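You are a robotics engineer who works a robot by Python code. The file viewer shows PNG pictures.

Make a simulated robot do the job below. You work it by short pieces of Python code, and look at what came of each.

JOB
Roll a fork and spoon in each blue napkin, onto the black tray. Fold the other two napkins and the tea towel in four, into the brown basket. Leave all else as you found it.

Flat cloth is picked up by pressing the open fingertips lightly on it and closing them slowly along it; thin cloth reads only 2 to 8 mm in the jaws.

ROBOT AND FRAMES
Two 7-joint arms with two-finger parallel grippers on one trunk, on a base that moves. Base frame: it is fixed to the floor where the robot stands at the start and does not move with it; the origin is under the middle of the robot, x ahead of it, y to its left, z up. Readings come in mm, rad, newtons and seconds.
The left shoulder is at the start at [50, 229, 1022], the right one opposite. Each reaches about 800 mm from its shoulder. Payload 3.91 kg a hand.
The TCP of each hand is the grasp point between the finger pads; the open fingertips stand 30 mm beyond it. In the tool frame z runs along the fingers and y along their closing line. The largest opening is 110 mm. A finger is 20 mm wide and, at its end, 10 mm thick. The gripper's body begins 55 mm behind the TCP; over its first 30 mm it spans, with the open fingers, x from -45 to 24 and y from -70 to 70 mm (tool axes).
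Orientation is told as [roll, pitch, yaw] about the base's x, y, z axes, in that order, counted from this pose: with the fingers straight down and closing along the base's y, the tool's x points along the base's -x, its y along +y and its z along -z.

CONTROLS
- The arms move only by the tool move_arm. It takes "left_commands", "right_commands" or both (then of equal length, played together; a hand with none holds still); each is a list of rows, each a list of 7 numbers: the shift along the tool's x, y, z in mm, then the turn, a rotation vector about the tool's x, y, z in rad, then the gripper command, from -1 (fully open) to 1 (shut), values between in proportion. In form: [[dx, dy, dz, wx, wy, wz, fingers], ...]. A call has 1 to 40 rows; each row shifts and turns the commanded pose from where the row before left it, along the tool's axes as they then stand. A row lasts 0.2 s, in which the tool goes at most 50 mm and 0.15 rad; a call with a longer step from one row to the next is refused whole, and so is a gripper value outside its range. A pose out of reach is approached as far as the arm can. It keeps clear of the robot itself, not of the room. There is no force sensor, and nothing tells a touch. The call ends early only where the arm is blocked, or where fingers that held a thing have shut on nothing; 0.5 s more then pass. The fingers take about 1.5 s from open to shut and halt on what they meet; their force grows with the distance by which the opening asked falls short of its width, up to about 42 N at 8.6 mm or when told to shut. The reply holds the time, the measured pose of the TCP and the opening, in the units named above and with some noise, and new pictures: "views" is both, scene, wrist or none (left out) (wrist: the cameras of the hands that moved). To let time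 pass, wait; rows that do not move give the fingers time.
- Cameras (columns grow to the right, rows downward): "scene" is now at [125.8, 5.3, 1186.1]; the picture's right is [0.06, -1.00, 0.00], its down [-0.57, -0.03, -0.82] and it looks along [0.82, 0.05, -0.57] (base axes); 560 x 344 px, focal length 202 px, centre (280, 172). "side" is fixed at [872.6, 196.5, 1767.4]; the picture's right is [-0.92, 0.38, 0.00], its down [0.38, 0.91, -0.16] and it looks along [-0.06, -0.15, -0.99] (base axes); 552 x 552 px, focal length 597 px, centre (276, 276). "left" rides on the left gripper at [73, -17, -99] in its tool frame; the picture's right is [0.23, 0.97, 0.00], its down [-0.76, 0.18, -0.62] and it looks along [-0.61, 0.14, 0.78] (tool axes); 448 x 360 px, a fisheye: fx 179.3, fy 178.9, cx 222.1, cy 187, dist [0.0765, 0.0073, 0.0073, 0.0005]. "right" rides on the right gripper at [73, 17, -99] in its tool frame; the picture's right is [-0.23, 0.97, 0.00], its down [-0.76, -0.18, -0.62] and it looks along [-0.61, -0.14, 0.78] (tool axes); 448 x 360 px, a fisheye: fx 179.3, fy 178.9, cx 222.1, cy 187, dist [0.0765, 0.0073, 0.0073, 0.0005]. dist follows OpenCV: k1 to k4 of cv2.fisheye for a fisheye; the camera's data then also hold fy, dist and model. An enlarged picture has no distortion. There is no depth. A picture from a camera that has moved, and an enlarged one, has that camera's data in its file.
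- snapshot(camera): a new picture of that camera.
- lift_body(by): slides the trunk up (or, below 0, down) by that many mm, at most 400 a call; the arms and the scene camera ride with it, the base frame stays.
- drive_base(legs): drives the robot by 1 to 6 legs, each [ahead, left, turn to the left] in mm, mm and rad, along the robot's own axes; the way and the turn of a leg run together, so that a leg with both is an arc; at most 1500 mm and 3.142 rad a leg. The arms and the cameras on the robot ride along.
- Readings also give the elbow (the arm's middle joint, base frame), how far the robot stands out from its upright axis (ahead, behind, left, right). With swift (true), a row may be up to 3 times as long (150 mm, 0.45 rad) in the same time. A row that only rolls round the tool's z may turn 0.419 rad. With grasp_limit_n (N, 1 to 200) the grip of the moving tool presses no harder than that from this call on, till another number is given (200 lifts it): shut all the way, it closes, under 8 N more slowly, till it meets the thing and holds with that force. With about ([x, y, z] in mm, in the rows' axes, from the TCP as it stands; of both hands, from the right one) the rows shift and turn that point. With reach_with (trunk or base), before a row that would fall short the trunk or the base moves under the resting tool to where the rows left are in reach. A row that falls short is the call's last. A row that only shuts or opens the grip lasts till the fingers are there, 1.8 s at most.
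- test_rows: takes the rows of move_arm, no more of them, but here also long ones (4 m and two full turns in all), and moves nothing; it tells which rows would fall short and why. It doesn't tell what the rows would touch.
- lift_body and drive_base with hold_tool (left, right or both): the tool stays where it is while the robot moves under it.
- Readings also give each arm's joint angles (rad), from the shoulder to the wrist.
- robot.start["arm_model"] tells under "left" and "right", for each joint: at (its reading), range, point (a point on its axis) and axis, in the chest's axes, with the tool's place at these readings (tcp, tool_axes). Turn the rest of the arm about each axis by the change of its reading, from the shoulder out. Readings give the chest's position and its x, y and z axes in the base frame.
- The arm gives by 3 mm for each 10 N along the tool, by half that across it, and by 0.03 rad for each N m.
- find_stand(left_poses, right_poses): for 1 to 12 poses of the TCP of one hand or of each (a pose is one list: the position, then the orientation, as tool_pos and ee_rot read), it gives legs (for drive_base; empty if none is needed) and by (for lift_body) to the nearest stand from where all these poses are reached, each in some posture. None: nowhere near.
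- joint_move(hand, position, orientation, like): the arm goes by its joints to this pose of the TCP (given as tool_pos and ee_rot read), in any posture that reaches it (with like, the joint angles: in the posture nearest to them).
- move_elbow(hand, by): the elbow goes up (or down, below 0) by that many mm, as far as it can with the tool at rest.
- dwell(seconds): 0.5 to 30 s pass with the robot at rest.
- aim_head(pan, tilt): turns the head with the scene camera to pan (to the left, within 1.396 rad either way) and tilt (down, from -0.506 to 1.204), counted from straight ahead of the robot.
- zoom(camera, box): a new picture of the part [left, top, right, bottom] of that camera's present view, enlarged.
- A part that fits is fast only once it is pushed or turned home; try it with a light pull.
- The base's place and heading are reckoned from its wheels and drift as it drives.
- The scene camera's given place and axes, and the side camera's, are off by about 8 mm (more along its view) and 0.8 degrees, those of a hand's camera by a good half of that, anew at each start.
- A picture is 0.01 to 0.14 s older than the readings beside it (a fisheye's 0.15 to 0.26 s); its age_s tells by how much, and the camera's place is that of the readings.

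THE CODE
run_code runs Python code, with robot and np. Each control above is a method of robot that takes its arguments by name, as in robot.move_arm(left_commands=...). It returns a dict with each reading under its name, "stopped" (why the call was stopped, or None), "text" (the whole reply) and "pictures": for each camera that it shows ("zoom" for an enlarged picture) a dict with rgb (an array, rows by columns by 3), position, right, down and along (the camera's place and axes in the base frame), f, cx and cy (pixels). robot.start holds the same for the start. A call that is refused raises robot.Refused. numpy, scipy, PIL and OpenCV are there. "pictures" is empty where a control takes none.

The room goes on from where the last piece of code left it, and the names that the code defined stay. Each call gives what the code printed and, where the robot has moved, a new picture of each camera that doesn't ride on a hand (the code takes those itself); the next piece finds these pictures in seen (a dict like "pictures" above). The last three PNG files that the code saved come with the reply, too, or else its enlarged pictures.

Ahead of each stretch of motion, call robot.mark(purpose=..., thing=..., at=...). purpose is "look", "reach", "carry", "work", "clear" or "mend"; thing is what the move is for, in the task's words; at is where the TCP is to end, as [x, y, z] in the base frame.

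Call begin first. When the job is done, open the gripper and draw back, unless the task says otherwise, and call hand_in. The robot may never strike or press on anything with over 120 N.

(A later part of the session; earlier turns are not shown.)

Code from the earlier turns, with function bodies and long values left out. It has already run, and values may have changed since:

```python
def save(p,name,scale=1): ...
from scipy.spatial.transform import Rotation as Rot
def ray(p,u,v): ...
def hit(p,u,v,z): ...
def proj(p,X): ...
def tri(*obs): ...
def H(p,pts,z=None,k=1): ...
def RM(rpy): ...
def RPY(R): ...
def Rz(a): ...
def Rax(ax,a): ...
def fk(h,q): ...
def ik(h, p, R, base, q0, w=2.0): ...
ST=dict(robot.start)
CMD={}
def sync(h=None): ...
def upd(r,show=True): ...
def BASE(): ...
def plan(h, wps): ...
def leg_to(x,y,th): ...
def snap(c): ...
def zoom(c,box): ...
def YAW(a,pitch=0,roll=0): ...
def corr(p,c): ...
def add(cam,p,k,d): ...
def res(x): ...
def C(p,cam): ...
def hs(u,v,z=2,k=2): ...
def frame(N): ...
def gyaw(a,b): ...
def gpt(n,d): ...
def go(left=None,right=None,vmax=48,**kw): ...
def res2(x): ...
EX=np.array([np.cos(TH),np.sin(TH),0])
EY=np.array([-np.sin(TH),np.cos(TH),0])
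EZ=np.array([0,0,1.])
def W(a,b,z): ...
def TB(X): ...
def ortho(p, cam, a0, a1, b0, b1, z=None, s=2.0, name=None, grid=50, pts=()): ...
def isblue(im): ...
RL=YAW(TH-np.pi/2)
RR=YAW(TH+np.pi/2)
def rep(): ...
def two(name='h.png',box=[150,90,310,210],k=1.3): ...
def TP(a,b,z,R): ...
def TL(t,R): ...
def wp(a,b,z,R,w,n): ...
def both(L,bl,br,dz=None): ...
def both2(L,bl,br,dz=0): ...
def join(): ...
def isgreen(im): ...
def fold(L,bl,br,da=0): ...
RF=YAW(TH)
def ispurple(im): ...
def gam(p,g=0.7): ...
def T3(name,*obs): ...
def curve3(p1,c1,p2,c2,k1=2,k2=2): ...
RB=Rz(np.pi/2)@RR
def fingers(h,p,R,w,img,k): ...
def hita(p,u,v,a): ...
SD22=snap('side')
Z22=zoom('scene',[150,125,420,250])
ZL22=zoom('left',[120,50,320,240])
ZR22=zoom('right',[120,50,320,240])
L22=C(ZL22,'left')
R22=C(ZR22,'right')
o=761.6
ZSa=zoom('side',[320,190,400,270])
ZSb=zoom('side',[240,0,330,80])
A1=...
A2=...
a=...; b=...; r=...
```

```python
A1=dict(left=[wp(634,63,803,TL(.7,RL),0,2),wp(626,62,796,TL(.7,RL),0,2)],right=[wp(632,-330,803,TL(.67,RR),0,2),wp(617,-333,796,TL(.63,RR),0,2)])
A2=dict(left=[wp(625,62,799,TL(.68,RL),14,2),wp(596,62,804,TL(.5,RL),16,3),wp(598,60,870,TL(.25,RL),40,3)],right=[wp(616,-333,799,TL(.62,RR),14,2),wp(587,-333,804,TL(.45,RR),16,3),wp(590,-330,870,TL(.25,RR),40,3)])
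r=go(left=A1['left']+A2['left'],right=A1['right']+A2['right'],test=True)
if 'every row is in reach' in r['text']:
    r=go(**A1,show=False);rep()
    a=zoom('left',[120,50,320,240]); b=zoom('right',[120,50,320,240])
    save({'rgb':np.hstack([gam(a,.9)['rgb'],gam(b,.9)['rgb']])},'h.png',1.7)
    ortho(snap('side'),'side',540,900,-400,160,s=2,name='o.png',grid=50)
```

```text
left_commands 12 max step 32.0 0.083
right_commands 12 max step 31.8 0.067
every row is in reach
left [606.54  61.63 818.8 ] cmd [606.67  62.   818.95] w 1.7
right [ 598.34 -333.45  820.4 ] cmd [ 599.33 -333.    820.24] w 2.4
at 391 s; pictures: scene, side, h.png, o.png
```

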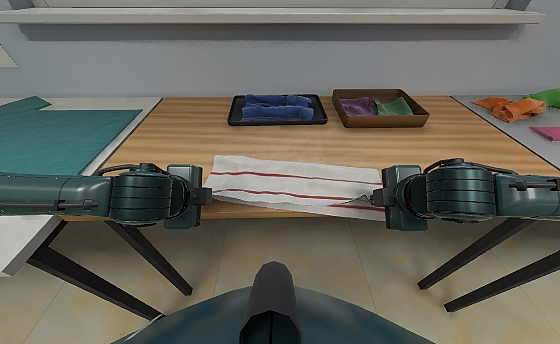

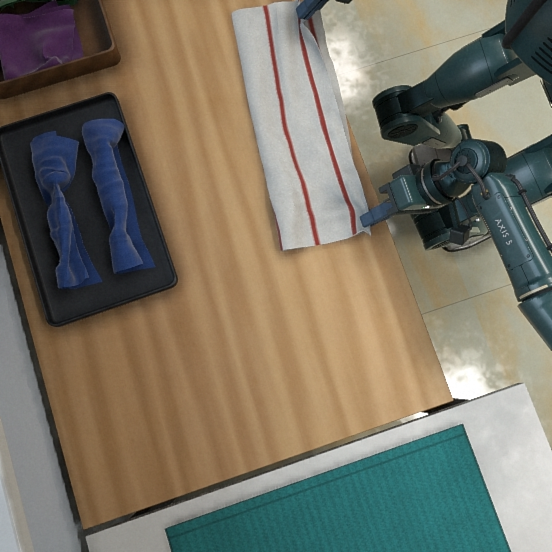

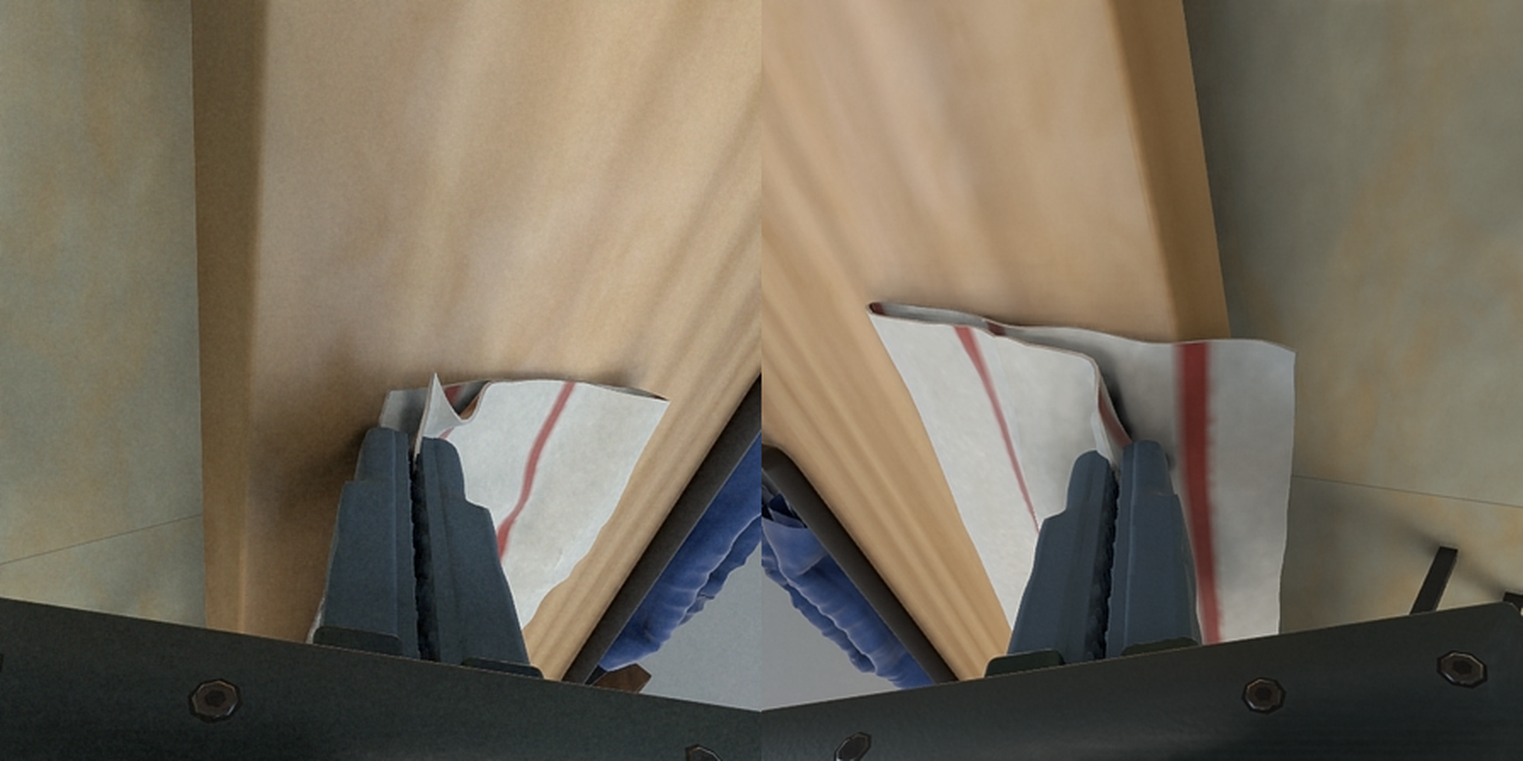

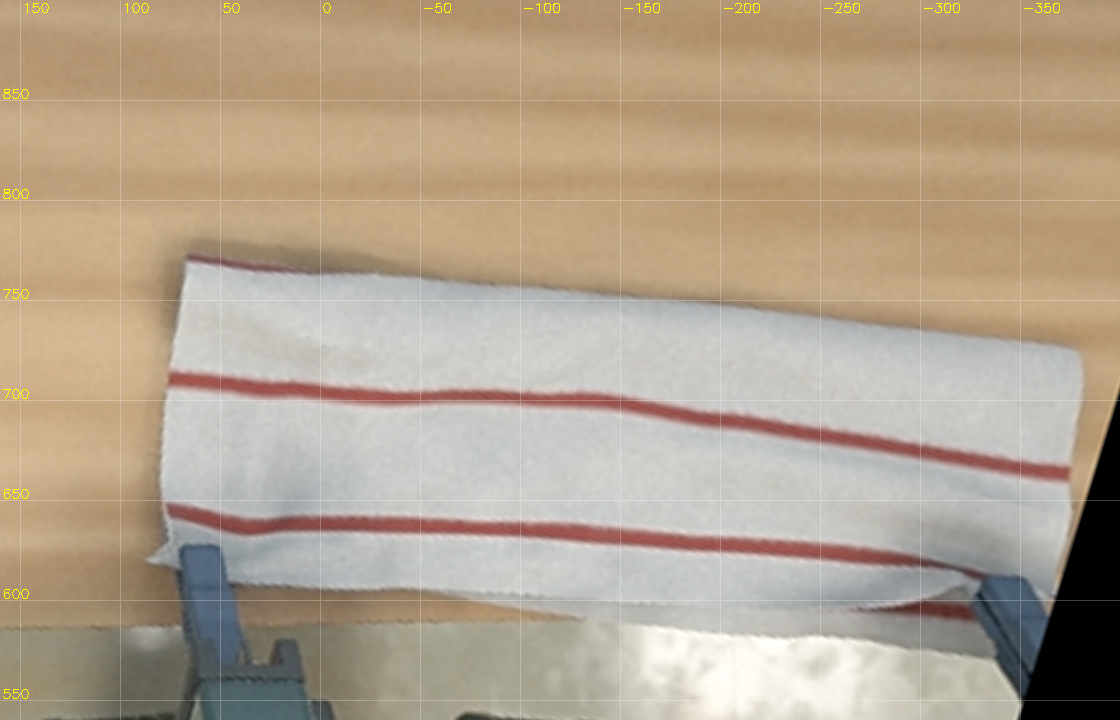

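```python
R23=C(b,'right');L23=C(a,'left');o=761.6
for n,p,u,v,z in(('fold',R23,870-o,308,787),('up s2',R23,960-o,327,790),('low s4',R23,993-o,323,784),('low s5',R23,1192-o,343,784),('low corner',R23,1295-o,352,784),('up bend',R23,1095-o,358,792),('up s1',R23,1104-o,402,797),
   ('L low corner',L23,386,392,784),('L low s5',L23,453,386,784),('L up s2',L23,570,382,790),('L fold',L23,670,401,792)):
    print(n,np.round(TB(hit(p,u/1.7,v/1.7,z)),1))
c=zoom('right',[135,110,275,180]);save(gam(c,.9),'zr.png',2.5)
```

```text
fold [ 726.5 -380.4  787. ]
up s2 [ 671.6 -374.4  790. ]
low s4 [ 663.4 -373.3  784. ]
low s5 [ 592.7 -368.   784. ]
low corner [ 567.7 -366.4  784. ]
up bend [ 616.7 -367.2  792. ]
up s1 [ 612.7 -358.3  797. ]
L low corner [624.5  77.8 784. ]
L low s5 [650.2  77.3 784. ]
L up s2 [703.6  77.1 790. ]
L fold [800.5  61.3 792. ]
at 391 s; pictures: zr.png
```

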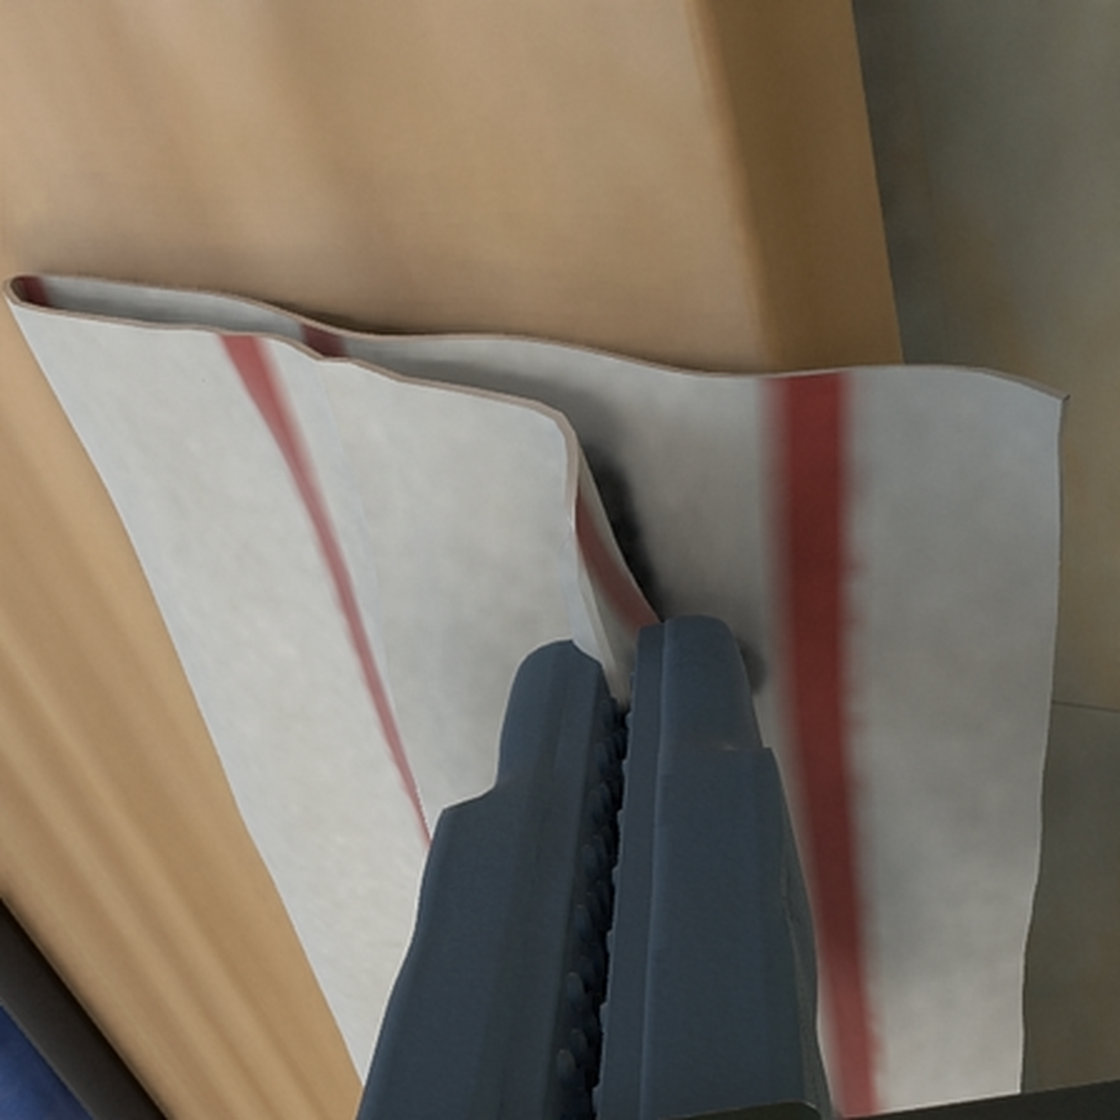

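```python
Rr=Rz(np.radians(38))@TL(.8,RR); Rr2=Rz(np.radians(38))@TL(.7,RR); Rr3=Rz(np.radians(10))@TL(.25,RR)
robot.mark(purpose='clear',thing='tea towel',at=[float(x) for x in TP(590,-340,880,Rr3)])
A2=dict(left=[wp(624,60,796,TL(.72,RL),0,5),wp(623,60,799,TL(.68,RL),14,2),wp(594,62,803,TL(.5,RL),16,3),wp(600,55,880,TL(.25,RL),40,4)],
        right=[wp(600,-349,794,Rr,0,5),wp(599,-350,797,Rr,14,2),wp(575,-370,801,Rr2,16,3),wp(590,-345,880,Rr3,40,4)])
r=go(**A2,test=True)
if 'every row is in reach' in r['text']:
    r=go(**A2,show=False);rep()
    a=zoom('left',[100,50,340,260]); b=zoom('right',[100,50,340,260])
    save({'rgb':np.hstack([gam(a,.9)['rgb'],gam(b,.9)['rgb']])},'h.png',1.7)
    SD23=snap('side');ortho(SD23,'side',540,900,-400,160,s=2,name='o.png',grid=50)
    Z23=zoom('scene',[170,125,420,250]); save(gam(Z23,.9),'zs.png',2.4)
```

```text
left_commands 15 max step 24.3 0.06
right_commands 15 max step 30.4 0.137
every row is in reach
left [592.5   54.59 909.2 ] cmd [592.58  55.   909.07] w 40.5
right [ 581.82 -346.63  909.3 ] cmd [ 582.69 -346.29  909.07] w 40.1
at 394 s; pictures: scene, side, h.png, o.png, zs.png
```

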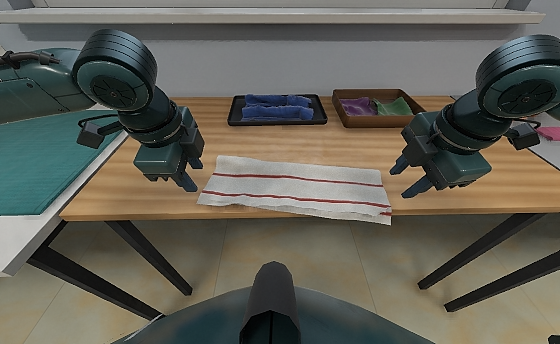

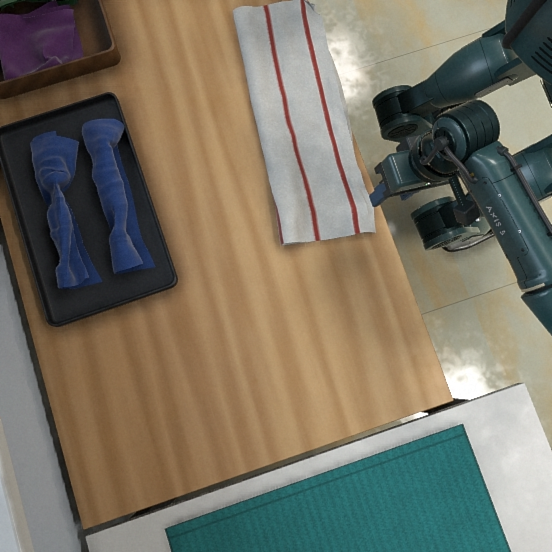

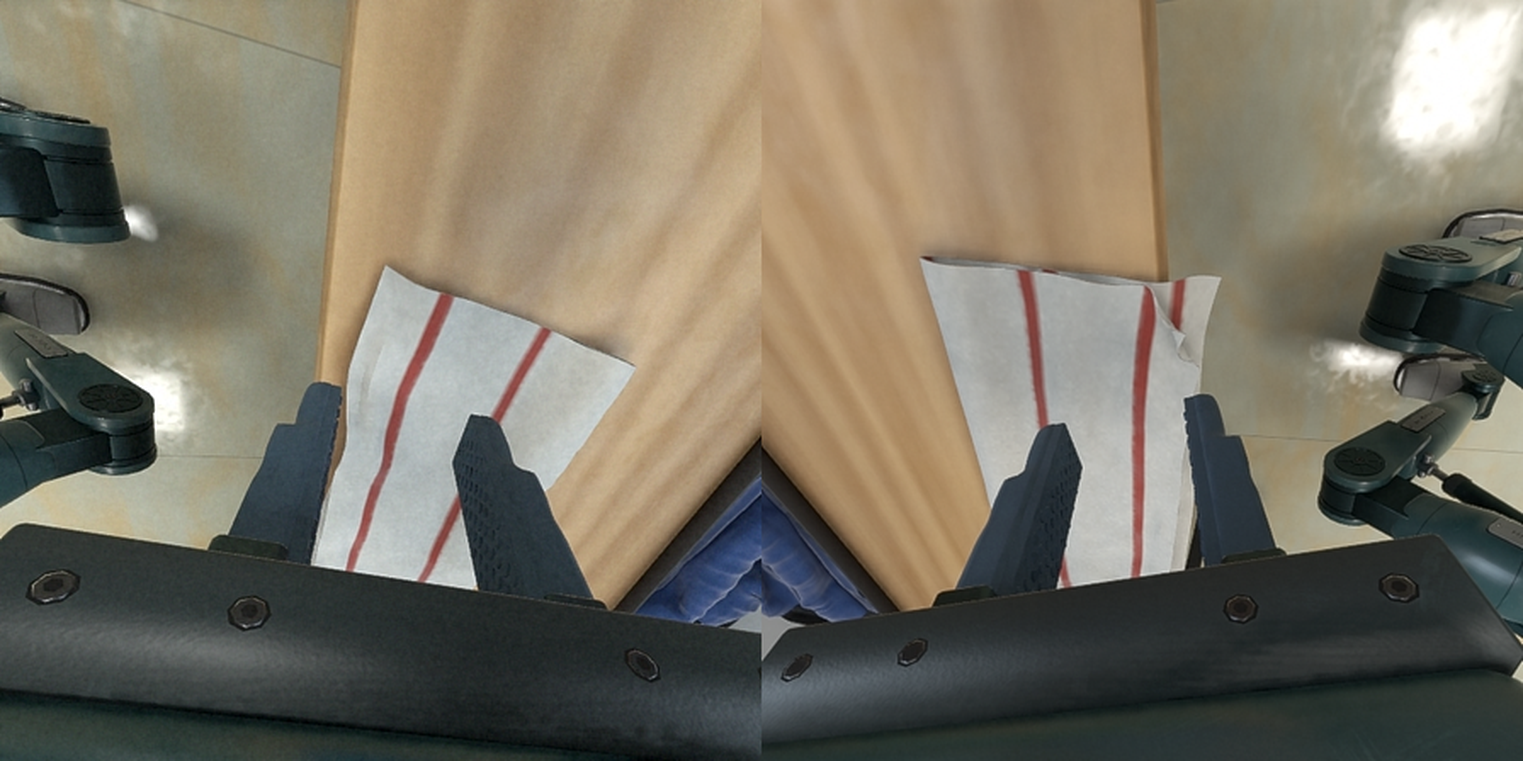

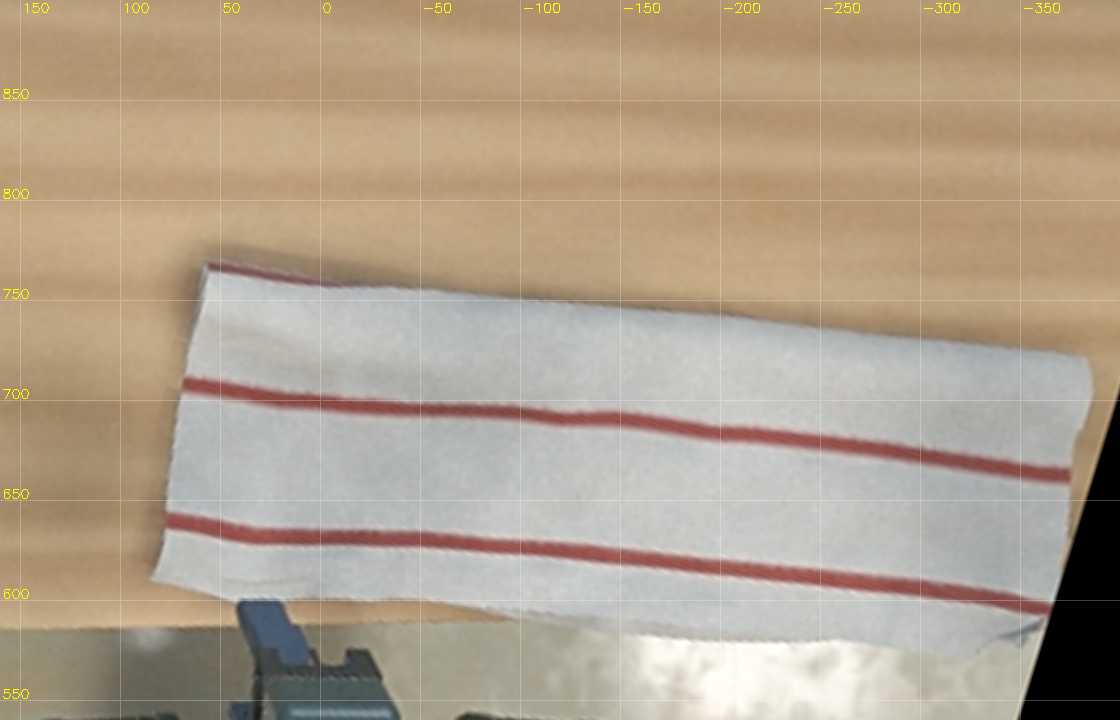

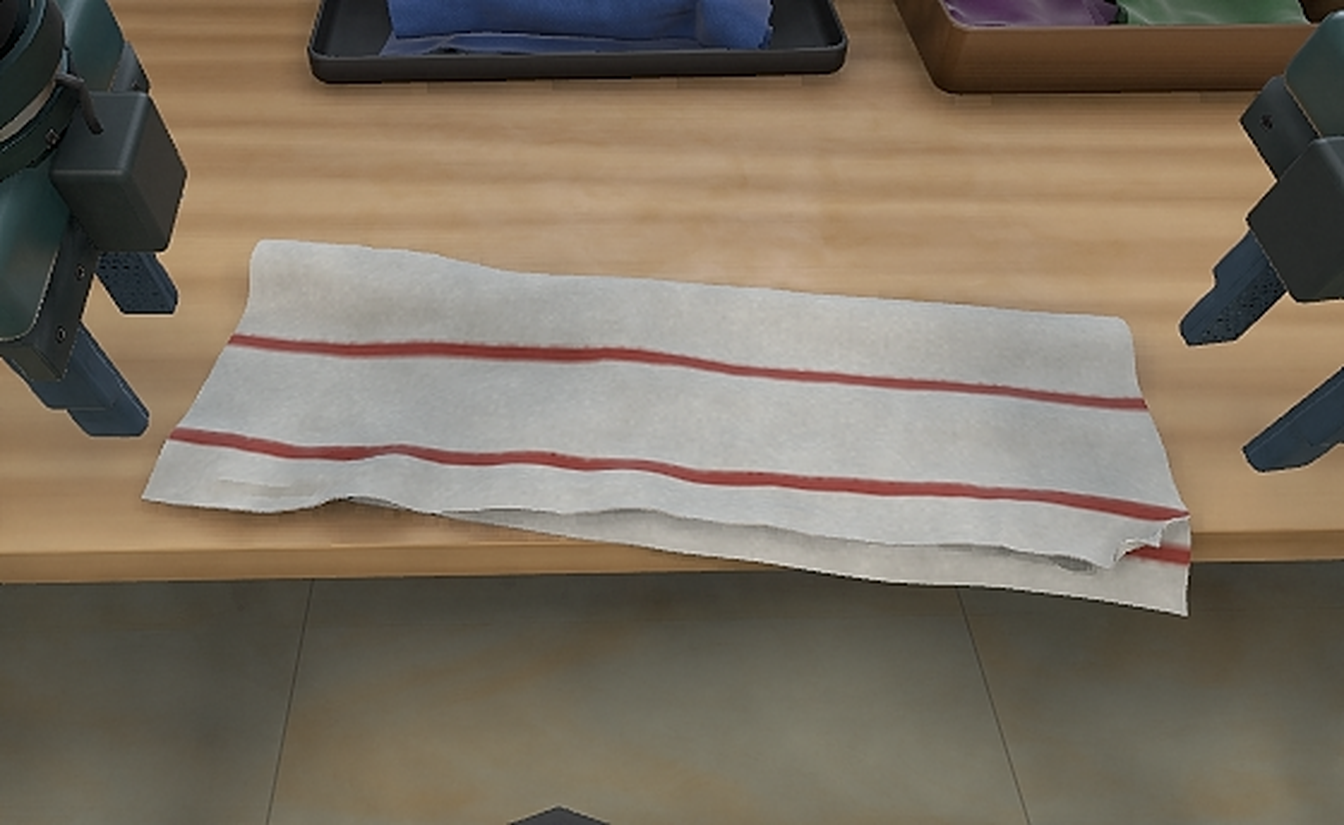

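```python
c=zoom('right',[225,115,295,185]);d=zoom('scene',[365,195,405,235])
save({'rgb':np.hstack([gam(c,.9)['rgb'][:344],gam(d,.9)['rgb']])},'h.png',1.5)
L23=C(a,'left');R23=C(b,'right');S23=C(Z23,'scene');o=761.6
T3('NL',(L23,386,266,1.7),(S23,142,498,2.4))
T3('L s1',(L23,446,294,1.7),(S23,172,435,2.4))
T3('L s2',(L23,546,330,1.7),(S23,232,340,2.4))
T3('FL',(L23,634,367,1.7),(S23,255,245,2.4))
T3('NR low',(R23,1220-o,277,1.7),(S23,1187,615,2.4))
T3('R s1',(R23,1148-o,288,1.7),(S23,1188,515,2.4))
T3('R s2',(R23,1025-o,270,1.7),(S23,1145,405,2.4))
T3('FR',(R23,921-o,259,1.7),(S23,1127,322,2.4))
ortho(Z23,'scene',540,820,-400,120,z=790,s=2.4,name='o.png',grid=20)
```

```text
NL [614.   82.6 782.3] [1.1, 1.1]
L s1 [645.2  76.6 787.9] [1.1, 1.1]
L s2 [713.6  66.6 782.1] [0.5, 0.5]
FL [762.5  60.8 805.3] [0.8, 0.8]
NR low [ 572.5 -367.5  759.2] [0.3, 0.3]
R s1 [ 603.7 -369.6  787.4] [0.3, 0.3]
R s2 [ 669.2 -376.4  784.7] [0.0, 0.0]
FR [ 721.  -383.5  791.9] [1.6, 1.6]
at 394 s; pictures: h.png, o.png
```

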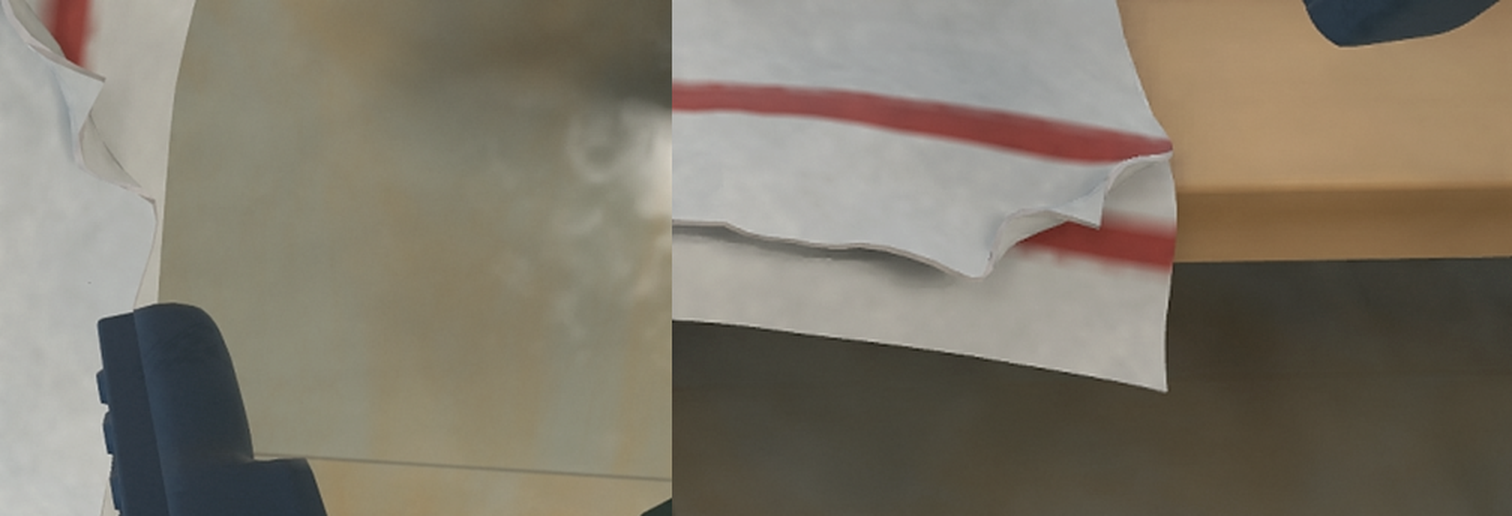

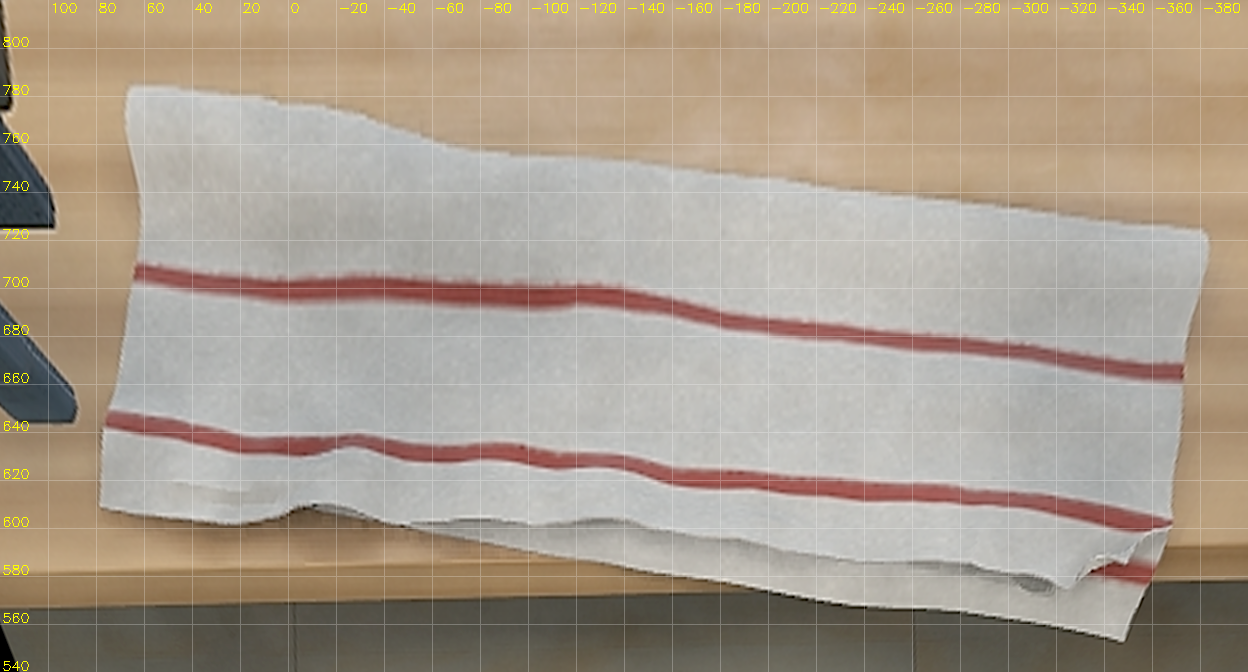

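```python
psi=np.radians(-6.3); U=np.array([np.cos(psi),np.sin(psi)]); M0=np.array([624.5,-146.5])
def MS(s): return M0+s*U
print(np.round(RF[:,0]@np.array([EX,EY,EZ]).T,2),np.round(RB[:,0]@np.array([EX,EY,EZ]).T,2))
LN,LF=.82,.57
def RN(lr=0,ps=0,l=None): return Rz(ps)@Rax(EX,lr)@TL(LN if l is None else l,RF)     # lr>0: hand leans to the right
def RA(lr=0,ps=0,l=None): return Rz(ps)@Rax(EX,lr)@TL(LF if l is None else l,RB)
print(np.round(RN(.4)[:,2]@np.array([EX,EY,EZ]).T,2))
def longrows(h,poses):
    p,R=CMD[h];rows=[]
    for a,b in poses:
        rows.append([*map(float,R.T@(a-p)),*map(float,Rot.from_matrix(R.T@b).as_rotvec()),1.]);p,R=a,b
    return rows
def vtest(seq):
    L=[(TP(*l[:3],l[3]),l[3]) for l,r in seq];Rr=[(TP(*r[:3],r[3]),r[3]) for l,r in seq]
    r=robot.test_rows(left_commands=longrows('left',L),right_commands=longrows('right',Rr));print(r['text'][:900])
def pair(a,b,z,lf,ln,base=None,ps=0):
    # a,b: near tip
    d=np.zeros(2) if base is None else TB([*ST['robot x, y, heading'][:2],0])[:2]-np.array(base)
    u=np.array([np.cos(ps),np.sin(ps)]);n=np.array([a,b])+d;f=n+92*u
    return ((f[0],f[1],z-2,RA(lf,ps)),(n[0],n[1],z,RN(ln,ps)))
n0=MS(5)
pre=[((700,-30,880,Rz(-.8)@TL(.3,RL)),(610,-270,880,Rz(-.7)@TL(.4,RR))),pair(*n0,840,0,0,ps=psi),pair(*n0,786,0,0,ps=psi),pair(650,-150,900,0,.1,ps=psi),pair(700,-130,1020,0,.4)]
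vtest(pre)
for bb in(-540,-565):
    B=(380,bb)
    lay=[pair(900,-330,1030,0,.45,B),pair(1008,-300,1030,-.05,.5,B),pair(1008,-300,1005,-.05,.5,B),pair(1008,-400,985,0,.5,B),pair(1008,-470,935,.05,.5,B),pair(1008,-525,875,.1,.55,B),pair(1008,-560,825,.15,.6,B)]
    print(bb);vtest(pre+lay)
```

```text
[-1.  0.  0.] [ 1. -0.  0.]
[ 0.73  0.27 -0.63]
every row is in reach
-540
left hand would fall short: row 12 (row 12: the arm is stretched; short by 17.0 mm and 0.017 rad; no clear posture reaches the last pose from here; it does with the base 100.0 mm ahead and 0.0 to the left; it does with the tool turned by [-0.052, -0.524, -0.07] rad about the base axes; with reach_with the robot looks for a place from which the rows are in reach)
-565
right hand would fall short: row 7, 8 (row 7: joint 2 at its end (1 is at the shoulder); short by 33.0 mm and 0.017 rad; another posture of the arm reaches the last pose; with reach_with the robot looks for a place from which the rows are in reach)
at 394 s; pictures: scene, side
```

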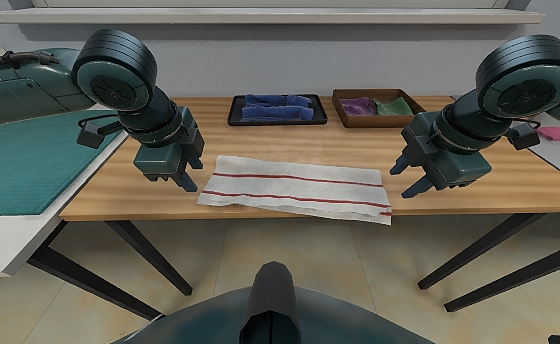

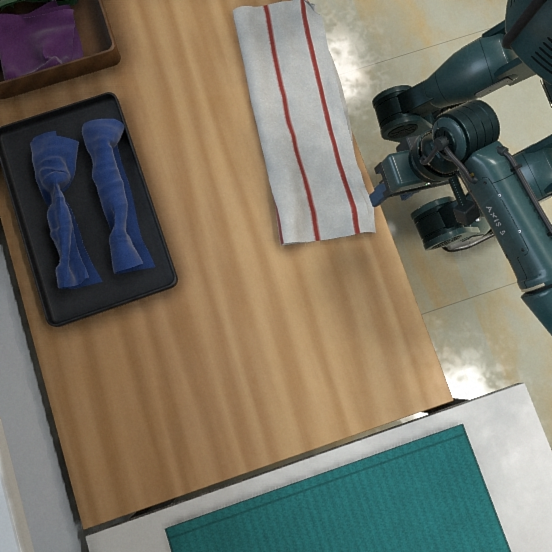

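```python
B1=(380,-500);B2=(380,-590)
lay=[pair(900,-300,1030,0,.45,B1),pair(1008,-295,1030,0,.5,B1),pair(1008,-295,1005,0,.5,B1),pair(1008,-385,1005,0,.5,B2),pair(1008,-470,935,.05,.5,B2),pair(1008,-525,875,.1,.55,B2),pair(1008,-565,825,.2,.6,B2),pair(1008,-590,835,.2,.6,B2)]
vtest(pre+lay)
f0=MS(97)
robot.mark(purpose='reach',thing='tea towel',at=[float(x) for x in TP(*n0,786,RN(0,psi))])
A1=dict(left=[wp(680,-40,875,Rz(-.8)@TL(.3,RL),55,6),wp(*f0,822,RA(0,psi),62,7)],right=[wp(605,-260,872,Rz(-.7)@TL(.4,RR),55,6),wp(*n0,824,RN(0,psi),62,7)])
r=go(**A1,test=True)
if 'every row is in reach' in r['text']:
    r=go(**A1)
    a=zoom('left',[100,30,340,250]); b=zoom('right',[100,30,340,250])
    save({'rgb':np.hstack([gam(a,.9)['rgb'],gam(b,.9)['rgb']])},'h.png',1.7)
    ortho(snap('side'),'side',500,860,-400,160,s=2,name='o.png',grid=50)
```

```text
every row is in reach
left_commands 14 max step 22.8 0.134
right_commands 14 max step 16.6 0.148
every row is in reach
t 397.4 stopped None base [196.1, -126.6, -0.079] chest z 1023.4
  left [689.2, -216.2, 847.8] [-0.004, 0.574, 2.942] w 61.5 err [ 0.43 -0.52  0.54] elbow [574.0, 101.2, 1050.9] q [ 1.67  0.15 -1.73  1.68  1.07 -1.35 -1.64]
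  right [592.9, -197.3, 844.0] [0.006, -0.819, -0.202] w 61.2 err [-0.   -0.7  -0.47] elbow [523.0, -457.0, 1036.9] q [ 1.63  0.3  -1.81  2.25  0.76 -1.77  2.07]
at 397 s; pictures: scene, side, h.png, o.png
```

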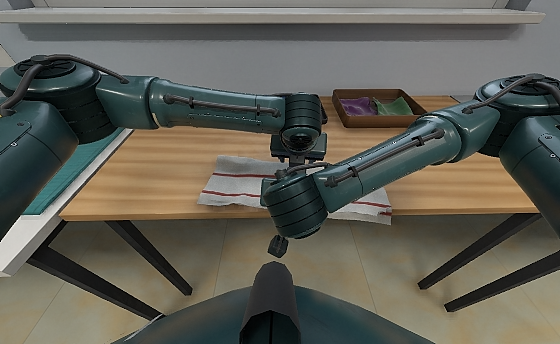

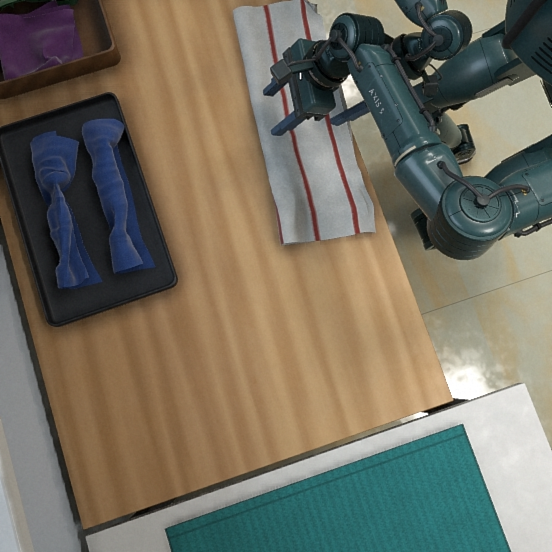

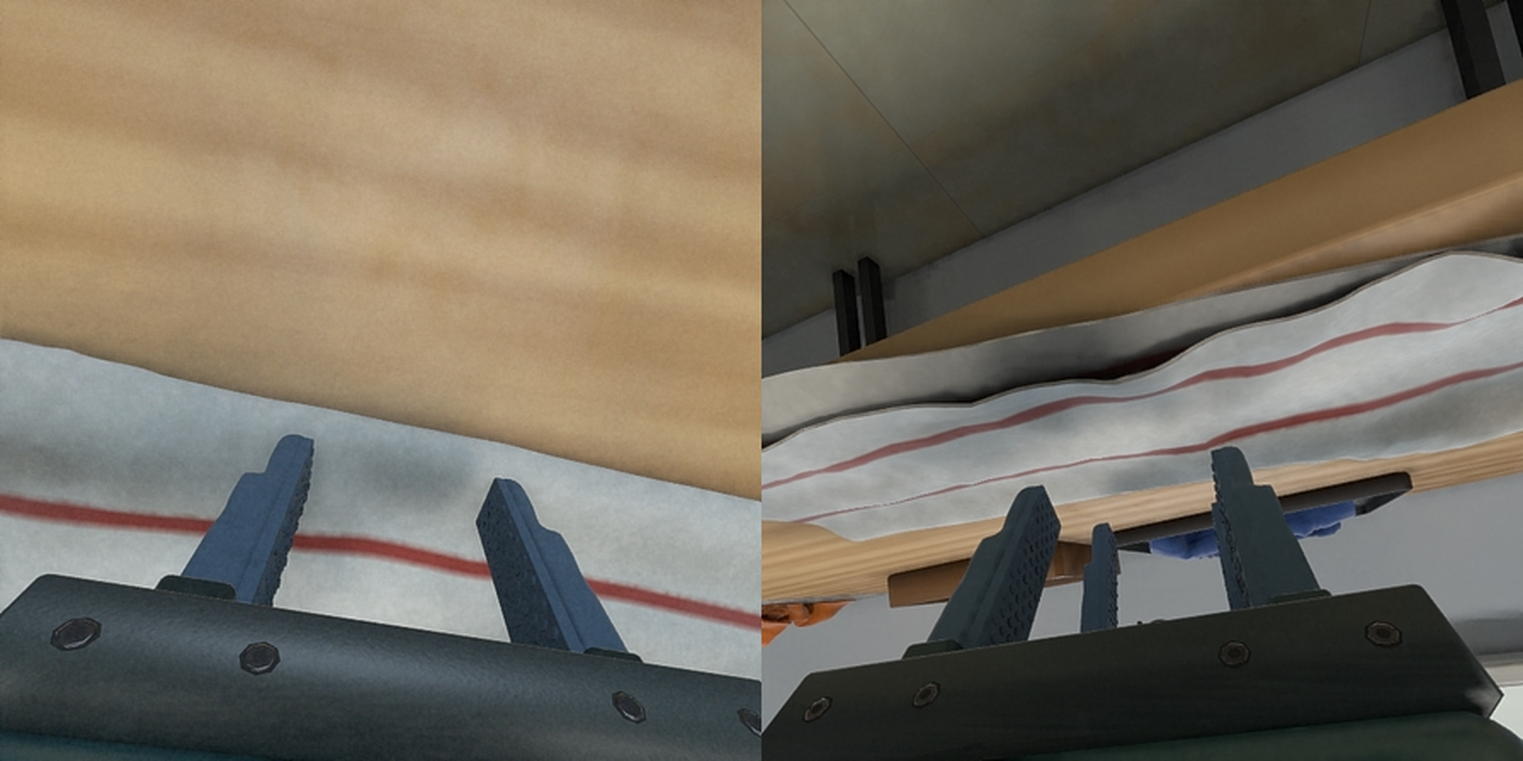

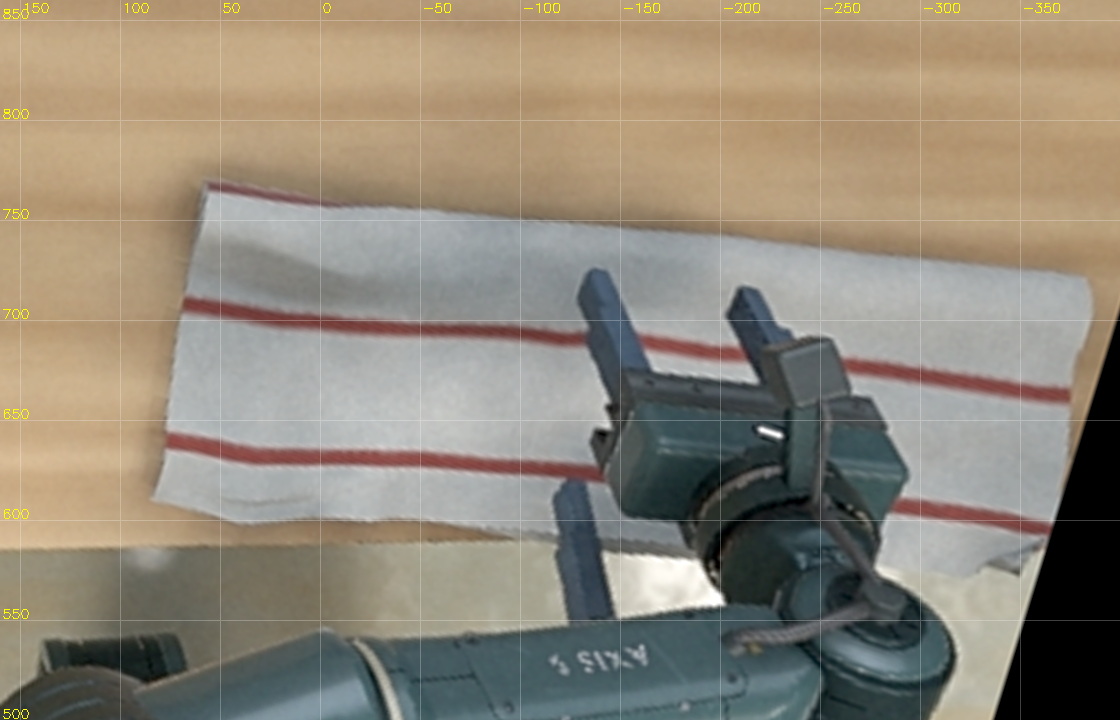

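```python
r=go(left=[wp(*f0,797,RA(0,psi),62,2),wp(*f0,784,RA(0,psi),62,3)],right=[wp(*n0,799,RN(0,psi),62,2),wp(*n0,786,RN(0,psi),62,3)])
a=zoom('left',[120,60,320,240]); b=zoom('right',[120,60,320,240])
save({'rgb':np.hstack([gam(a,.9)['rgb'],gam(b,.9)['rgb']])},'h.png',1.7)
```

```text
t 398.5 stopped None base [196.1, -126.7, -0.079] chest z 1024.7
  left [688.8, -215.9, 813.6] [0.003, 0.579, 2.948] w 61.5 err [ 0.03 -0.22  4.34] elbow [574.8, 98.9, 1031.8] q [ 1.61  0.15 -1.78  1.67  1.   -1.31 -1.6 ]
  right [593.2, -197.5, 810.8] [-0.002, -0.827, -0.196] w 61.2 err [ 0.3  -0.9   4.33] elbow [525.2, -452.1, 1019.8] q [ 1.58  0.28 -1.9   2.22  0.66 -1.74  2.11]
at 399 s; pictures: scene, side, h.png
```

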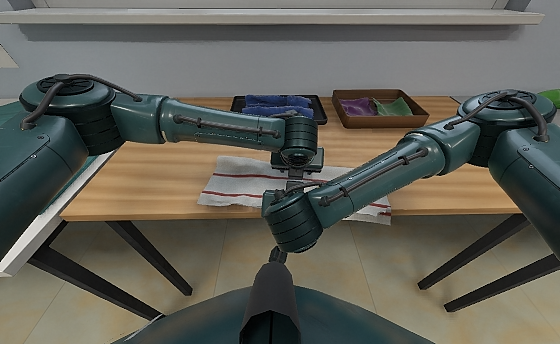

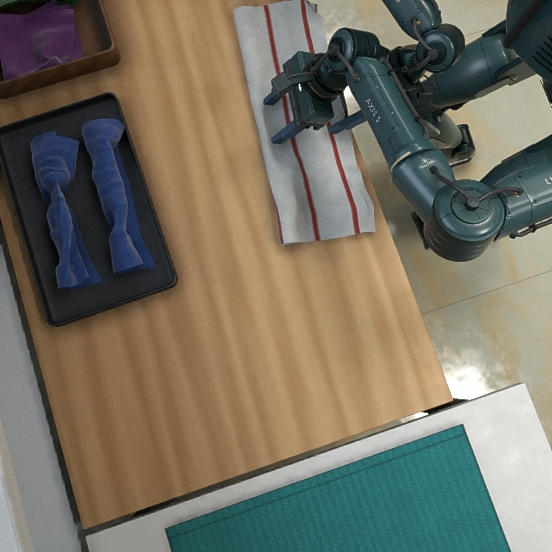

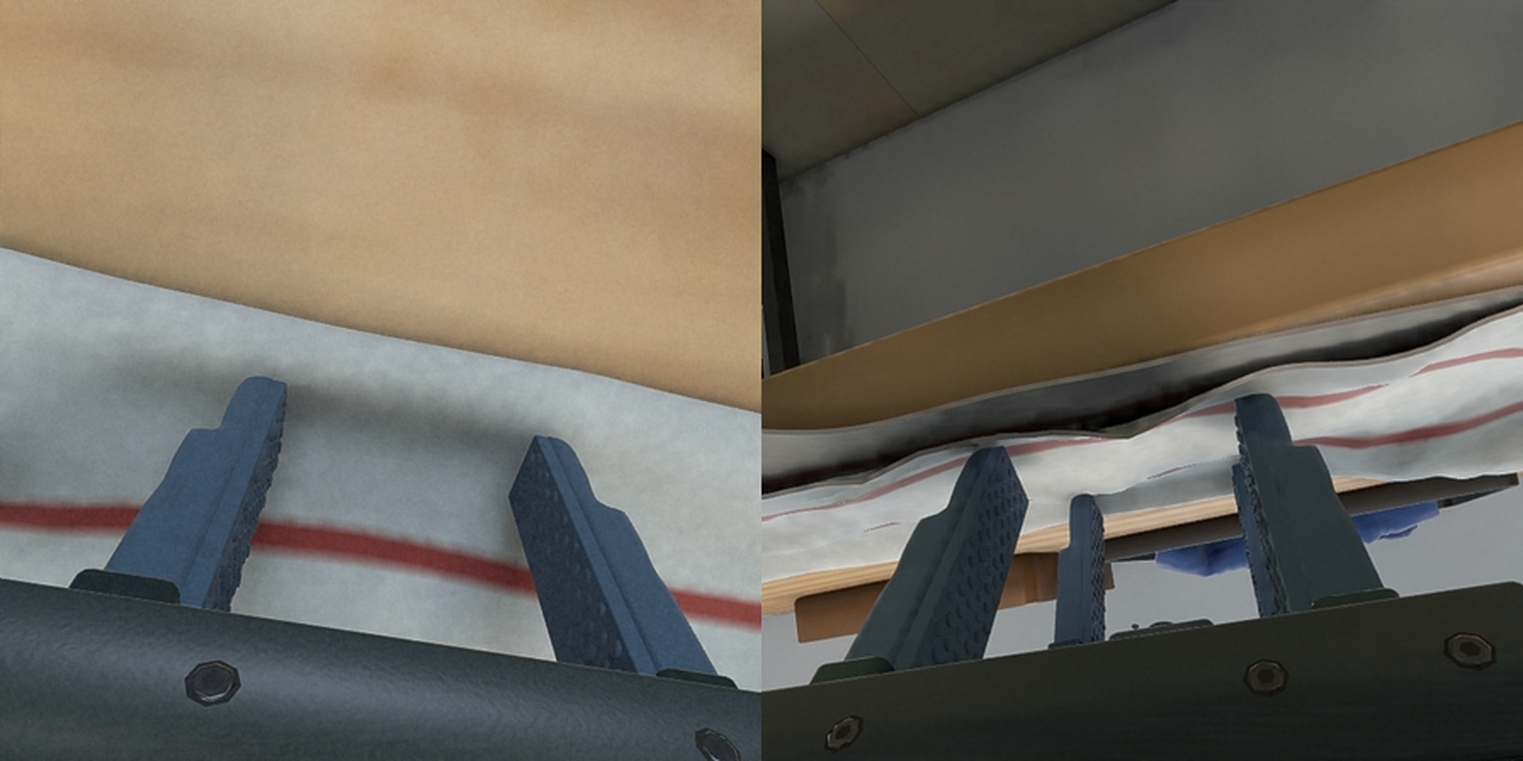

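```python
r=go(left=[(None,None,0,13),(None,None,0,1)],right=[(None,None,0,13),(None,None,0,1)])
a=zoom('left',[120,60,320,240]); b=zoom('right',[120,60,320,240])
save({'rgb':np.hstack([gam(a,.9)['rgb'],gam(b,.9)['rgb']])},'h.png',1.7)
ortho(snap('side'),'side',500,860,-400,160,s=2,name='o.png',grid=50)
```

```text
t 404.2 stopped None base [196.2, -126.7, -0.079] chest z 1024.3
  left [687.8, -216.2, 813.7] [0.003, 0.579, 2.946] w 3.4 err [-0.97 -0.52  4.44] elbow [574.8, 98.9, 1031.8] q [ 1.61  0.15 -1.78  1.67  1.   -1.31 -1.6 ]
  right [593.5, -197.0, 810.6] [0.002, -0.834, -0.199] w 3.7 err [ 0.6  -0.4   4.13] elbow [526.1, -451.0, 1018.1] q [ 1.57  0.28 -1.9   2.22  0.66 -1.75  2.11]
at 404 s; pictures: scene, side, h.png, o.png
```

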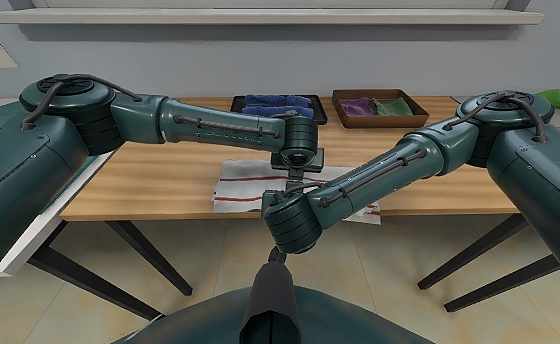

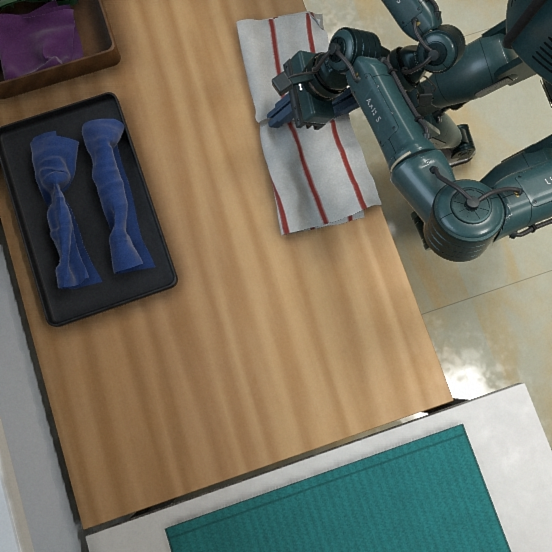

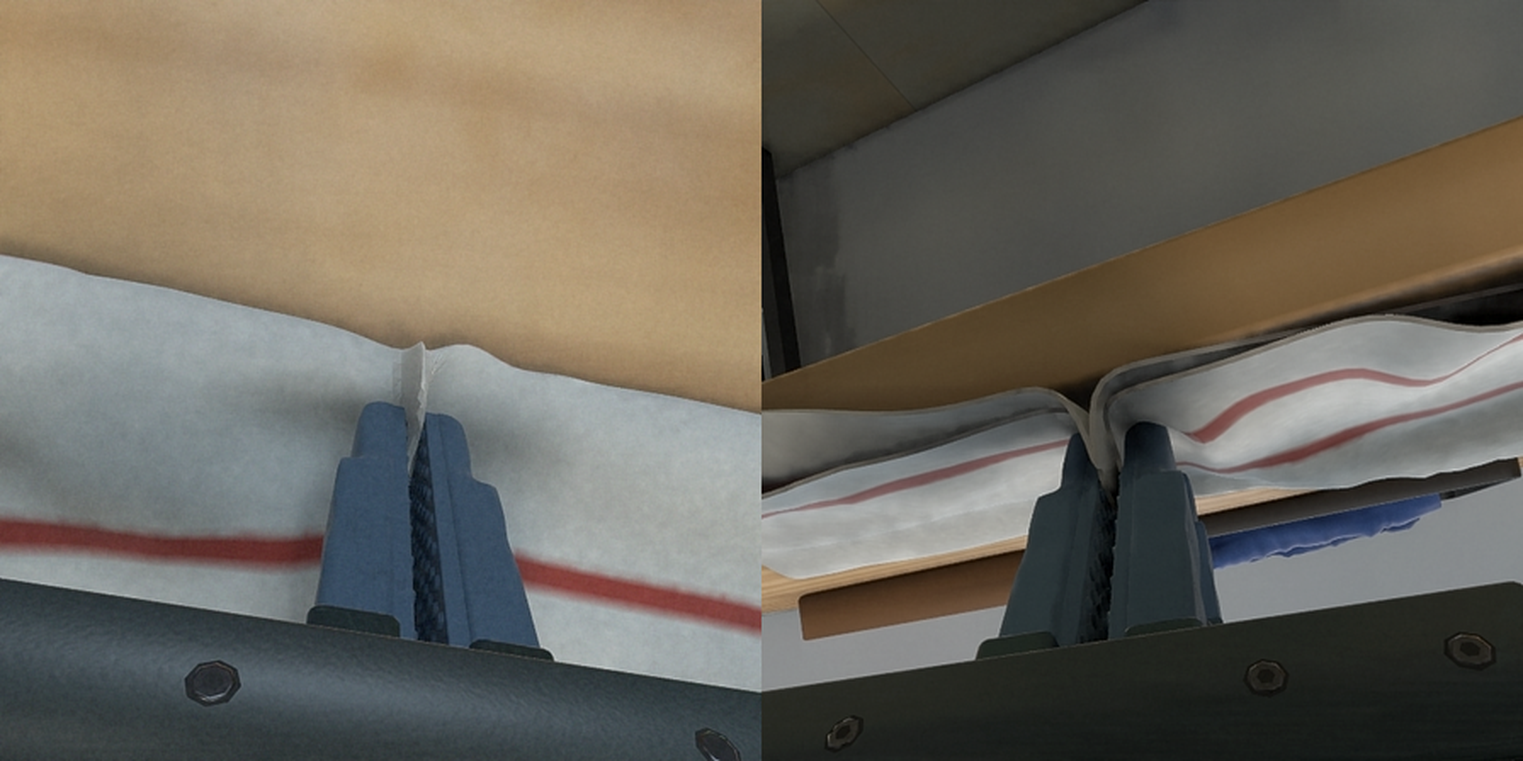

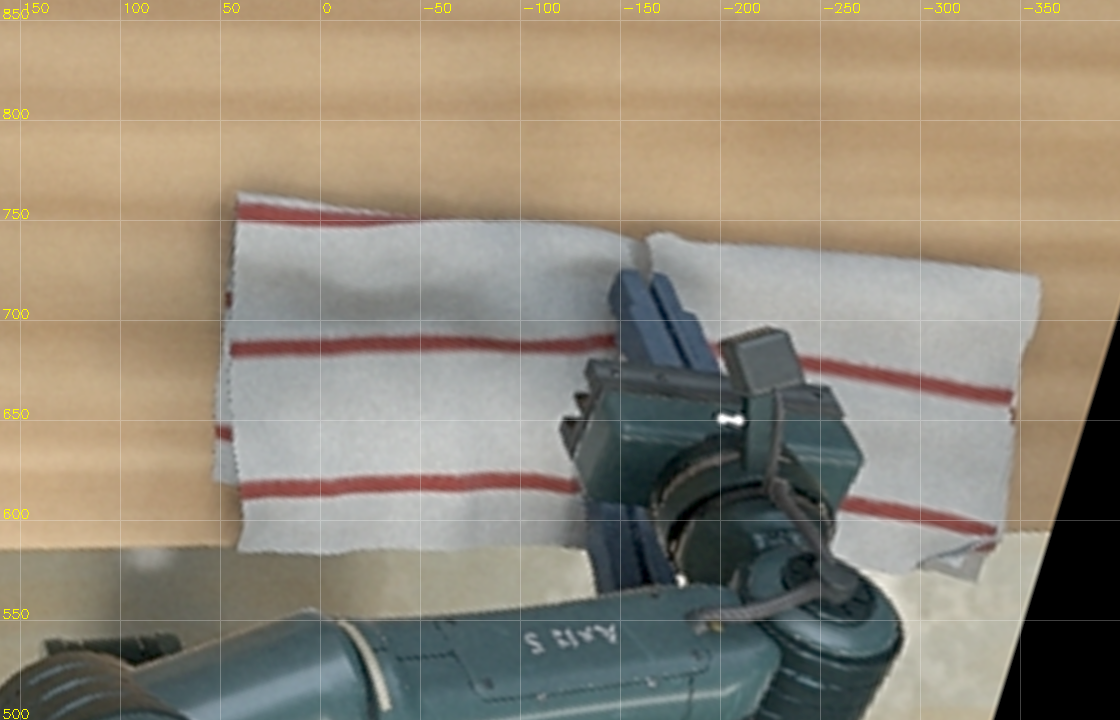

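```python
def PW(seq):
    # seq: (a,b,z,lf,ln,ps,opening,n)
    L=[];Rr=[]
    for a,b,z,lf,ln,ps,w,n in seq:
        l,r=pair(a,b,z,lf,ln,ps=ps);L.append(wp(*l[:3],l[3],w,n));Rr.append(wp(*r[:3],r[3],w,n))
    return dict(left=L,right=Rr)
robot.mark(purpose='work',thing='tea towel',at=[float(x) for x in TP(700,-140,1030,RN(.3))])
A1=PW([(n0[0]+2,n0[1],815,0,0,psi,0,3),(645,-149,910,0,.05,psi,0,5),(680,-145,990,0,.15,psi/2,0,5),(700,-140,1035,0,.25,0,0,4)])
r=go(**A1,test=True)
if 'every row is in reach' in r['text']:
    r=go(**A1)
    a=zoom('left',[100,10,340,240]); b=zoom('right',[100,10,340,240])
    save({'rgb':np.hstack([gam(a,.9)['rgb'],gam(b,.9)['rgb']])},'h.png',1.7)
    c=zoom('side',[200,0,420,200]);save(gam(c,.9),'sd.png',1.8)
    d=zoom('scene',[220,70,380,220]);save(gam(d,.9),'zs.png',2)
```

```text
left_commands 17 max step 21.2 0.014
right_commands 17 max step 21.2 0.029
every row is in reach
t 408.3 stopped None base [196.2, -126.6, -0.079] chest z 1025.0
  left [760.3, -206.9, 1058.9] [-0.004, 0.569, 3.054] w 3.4 err [-0.52 -0.4   0.64] elbow [549.9, 72.0, 1144.0] q [ 1.96  0.05 -1.49  1.18  1.38 -1.56 -2.03]
  right [663.3, -204.4, 1054.6] [0.36, -0.787, -0.354] w 3.4 err [ 0.3  -1.3  -0.23] elbow [483.2, -513.9, 1114.2] q [ 1.88  0.51 -1.36  2.02  1.15 -1.55  1.63]
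at 410 s; pictures: scene, side, h.png, sd.png, zs.png
```

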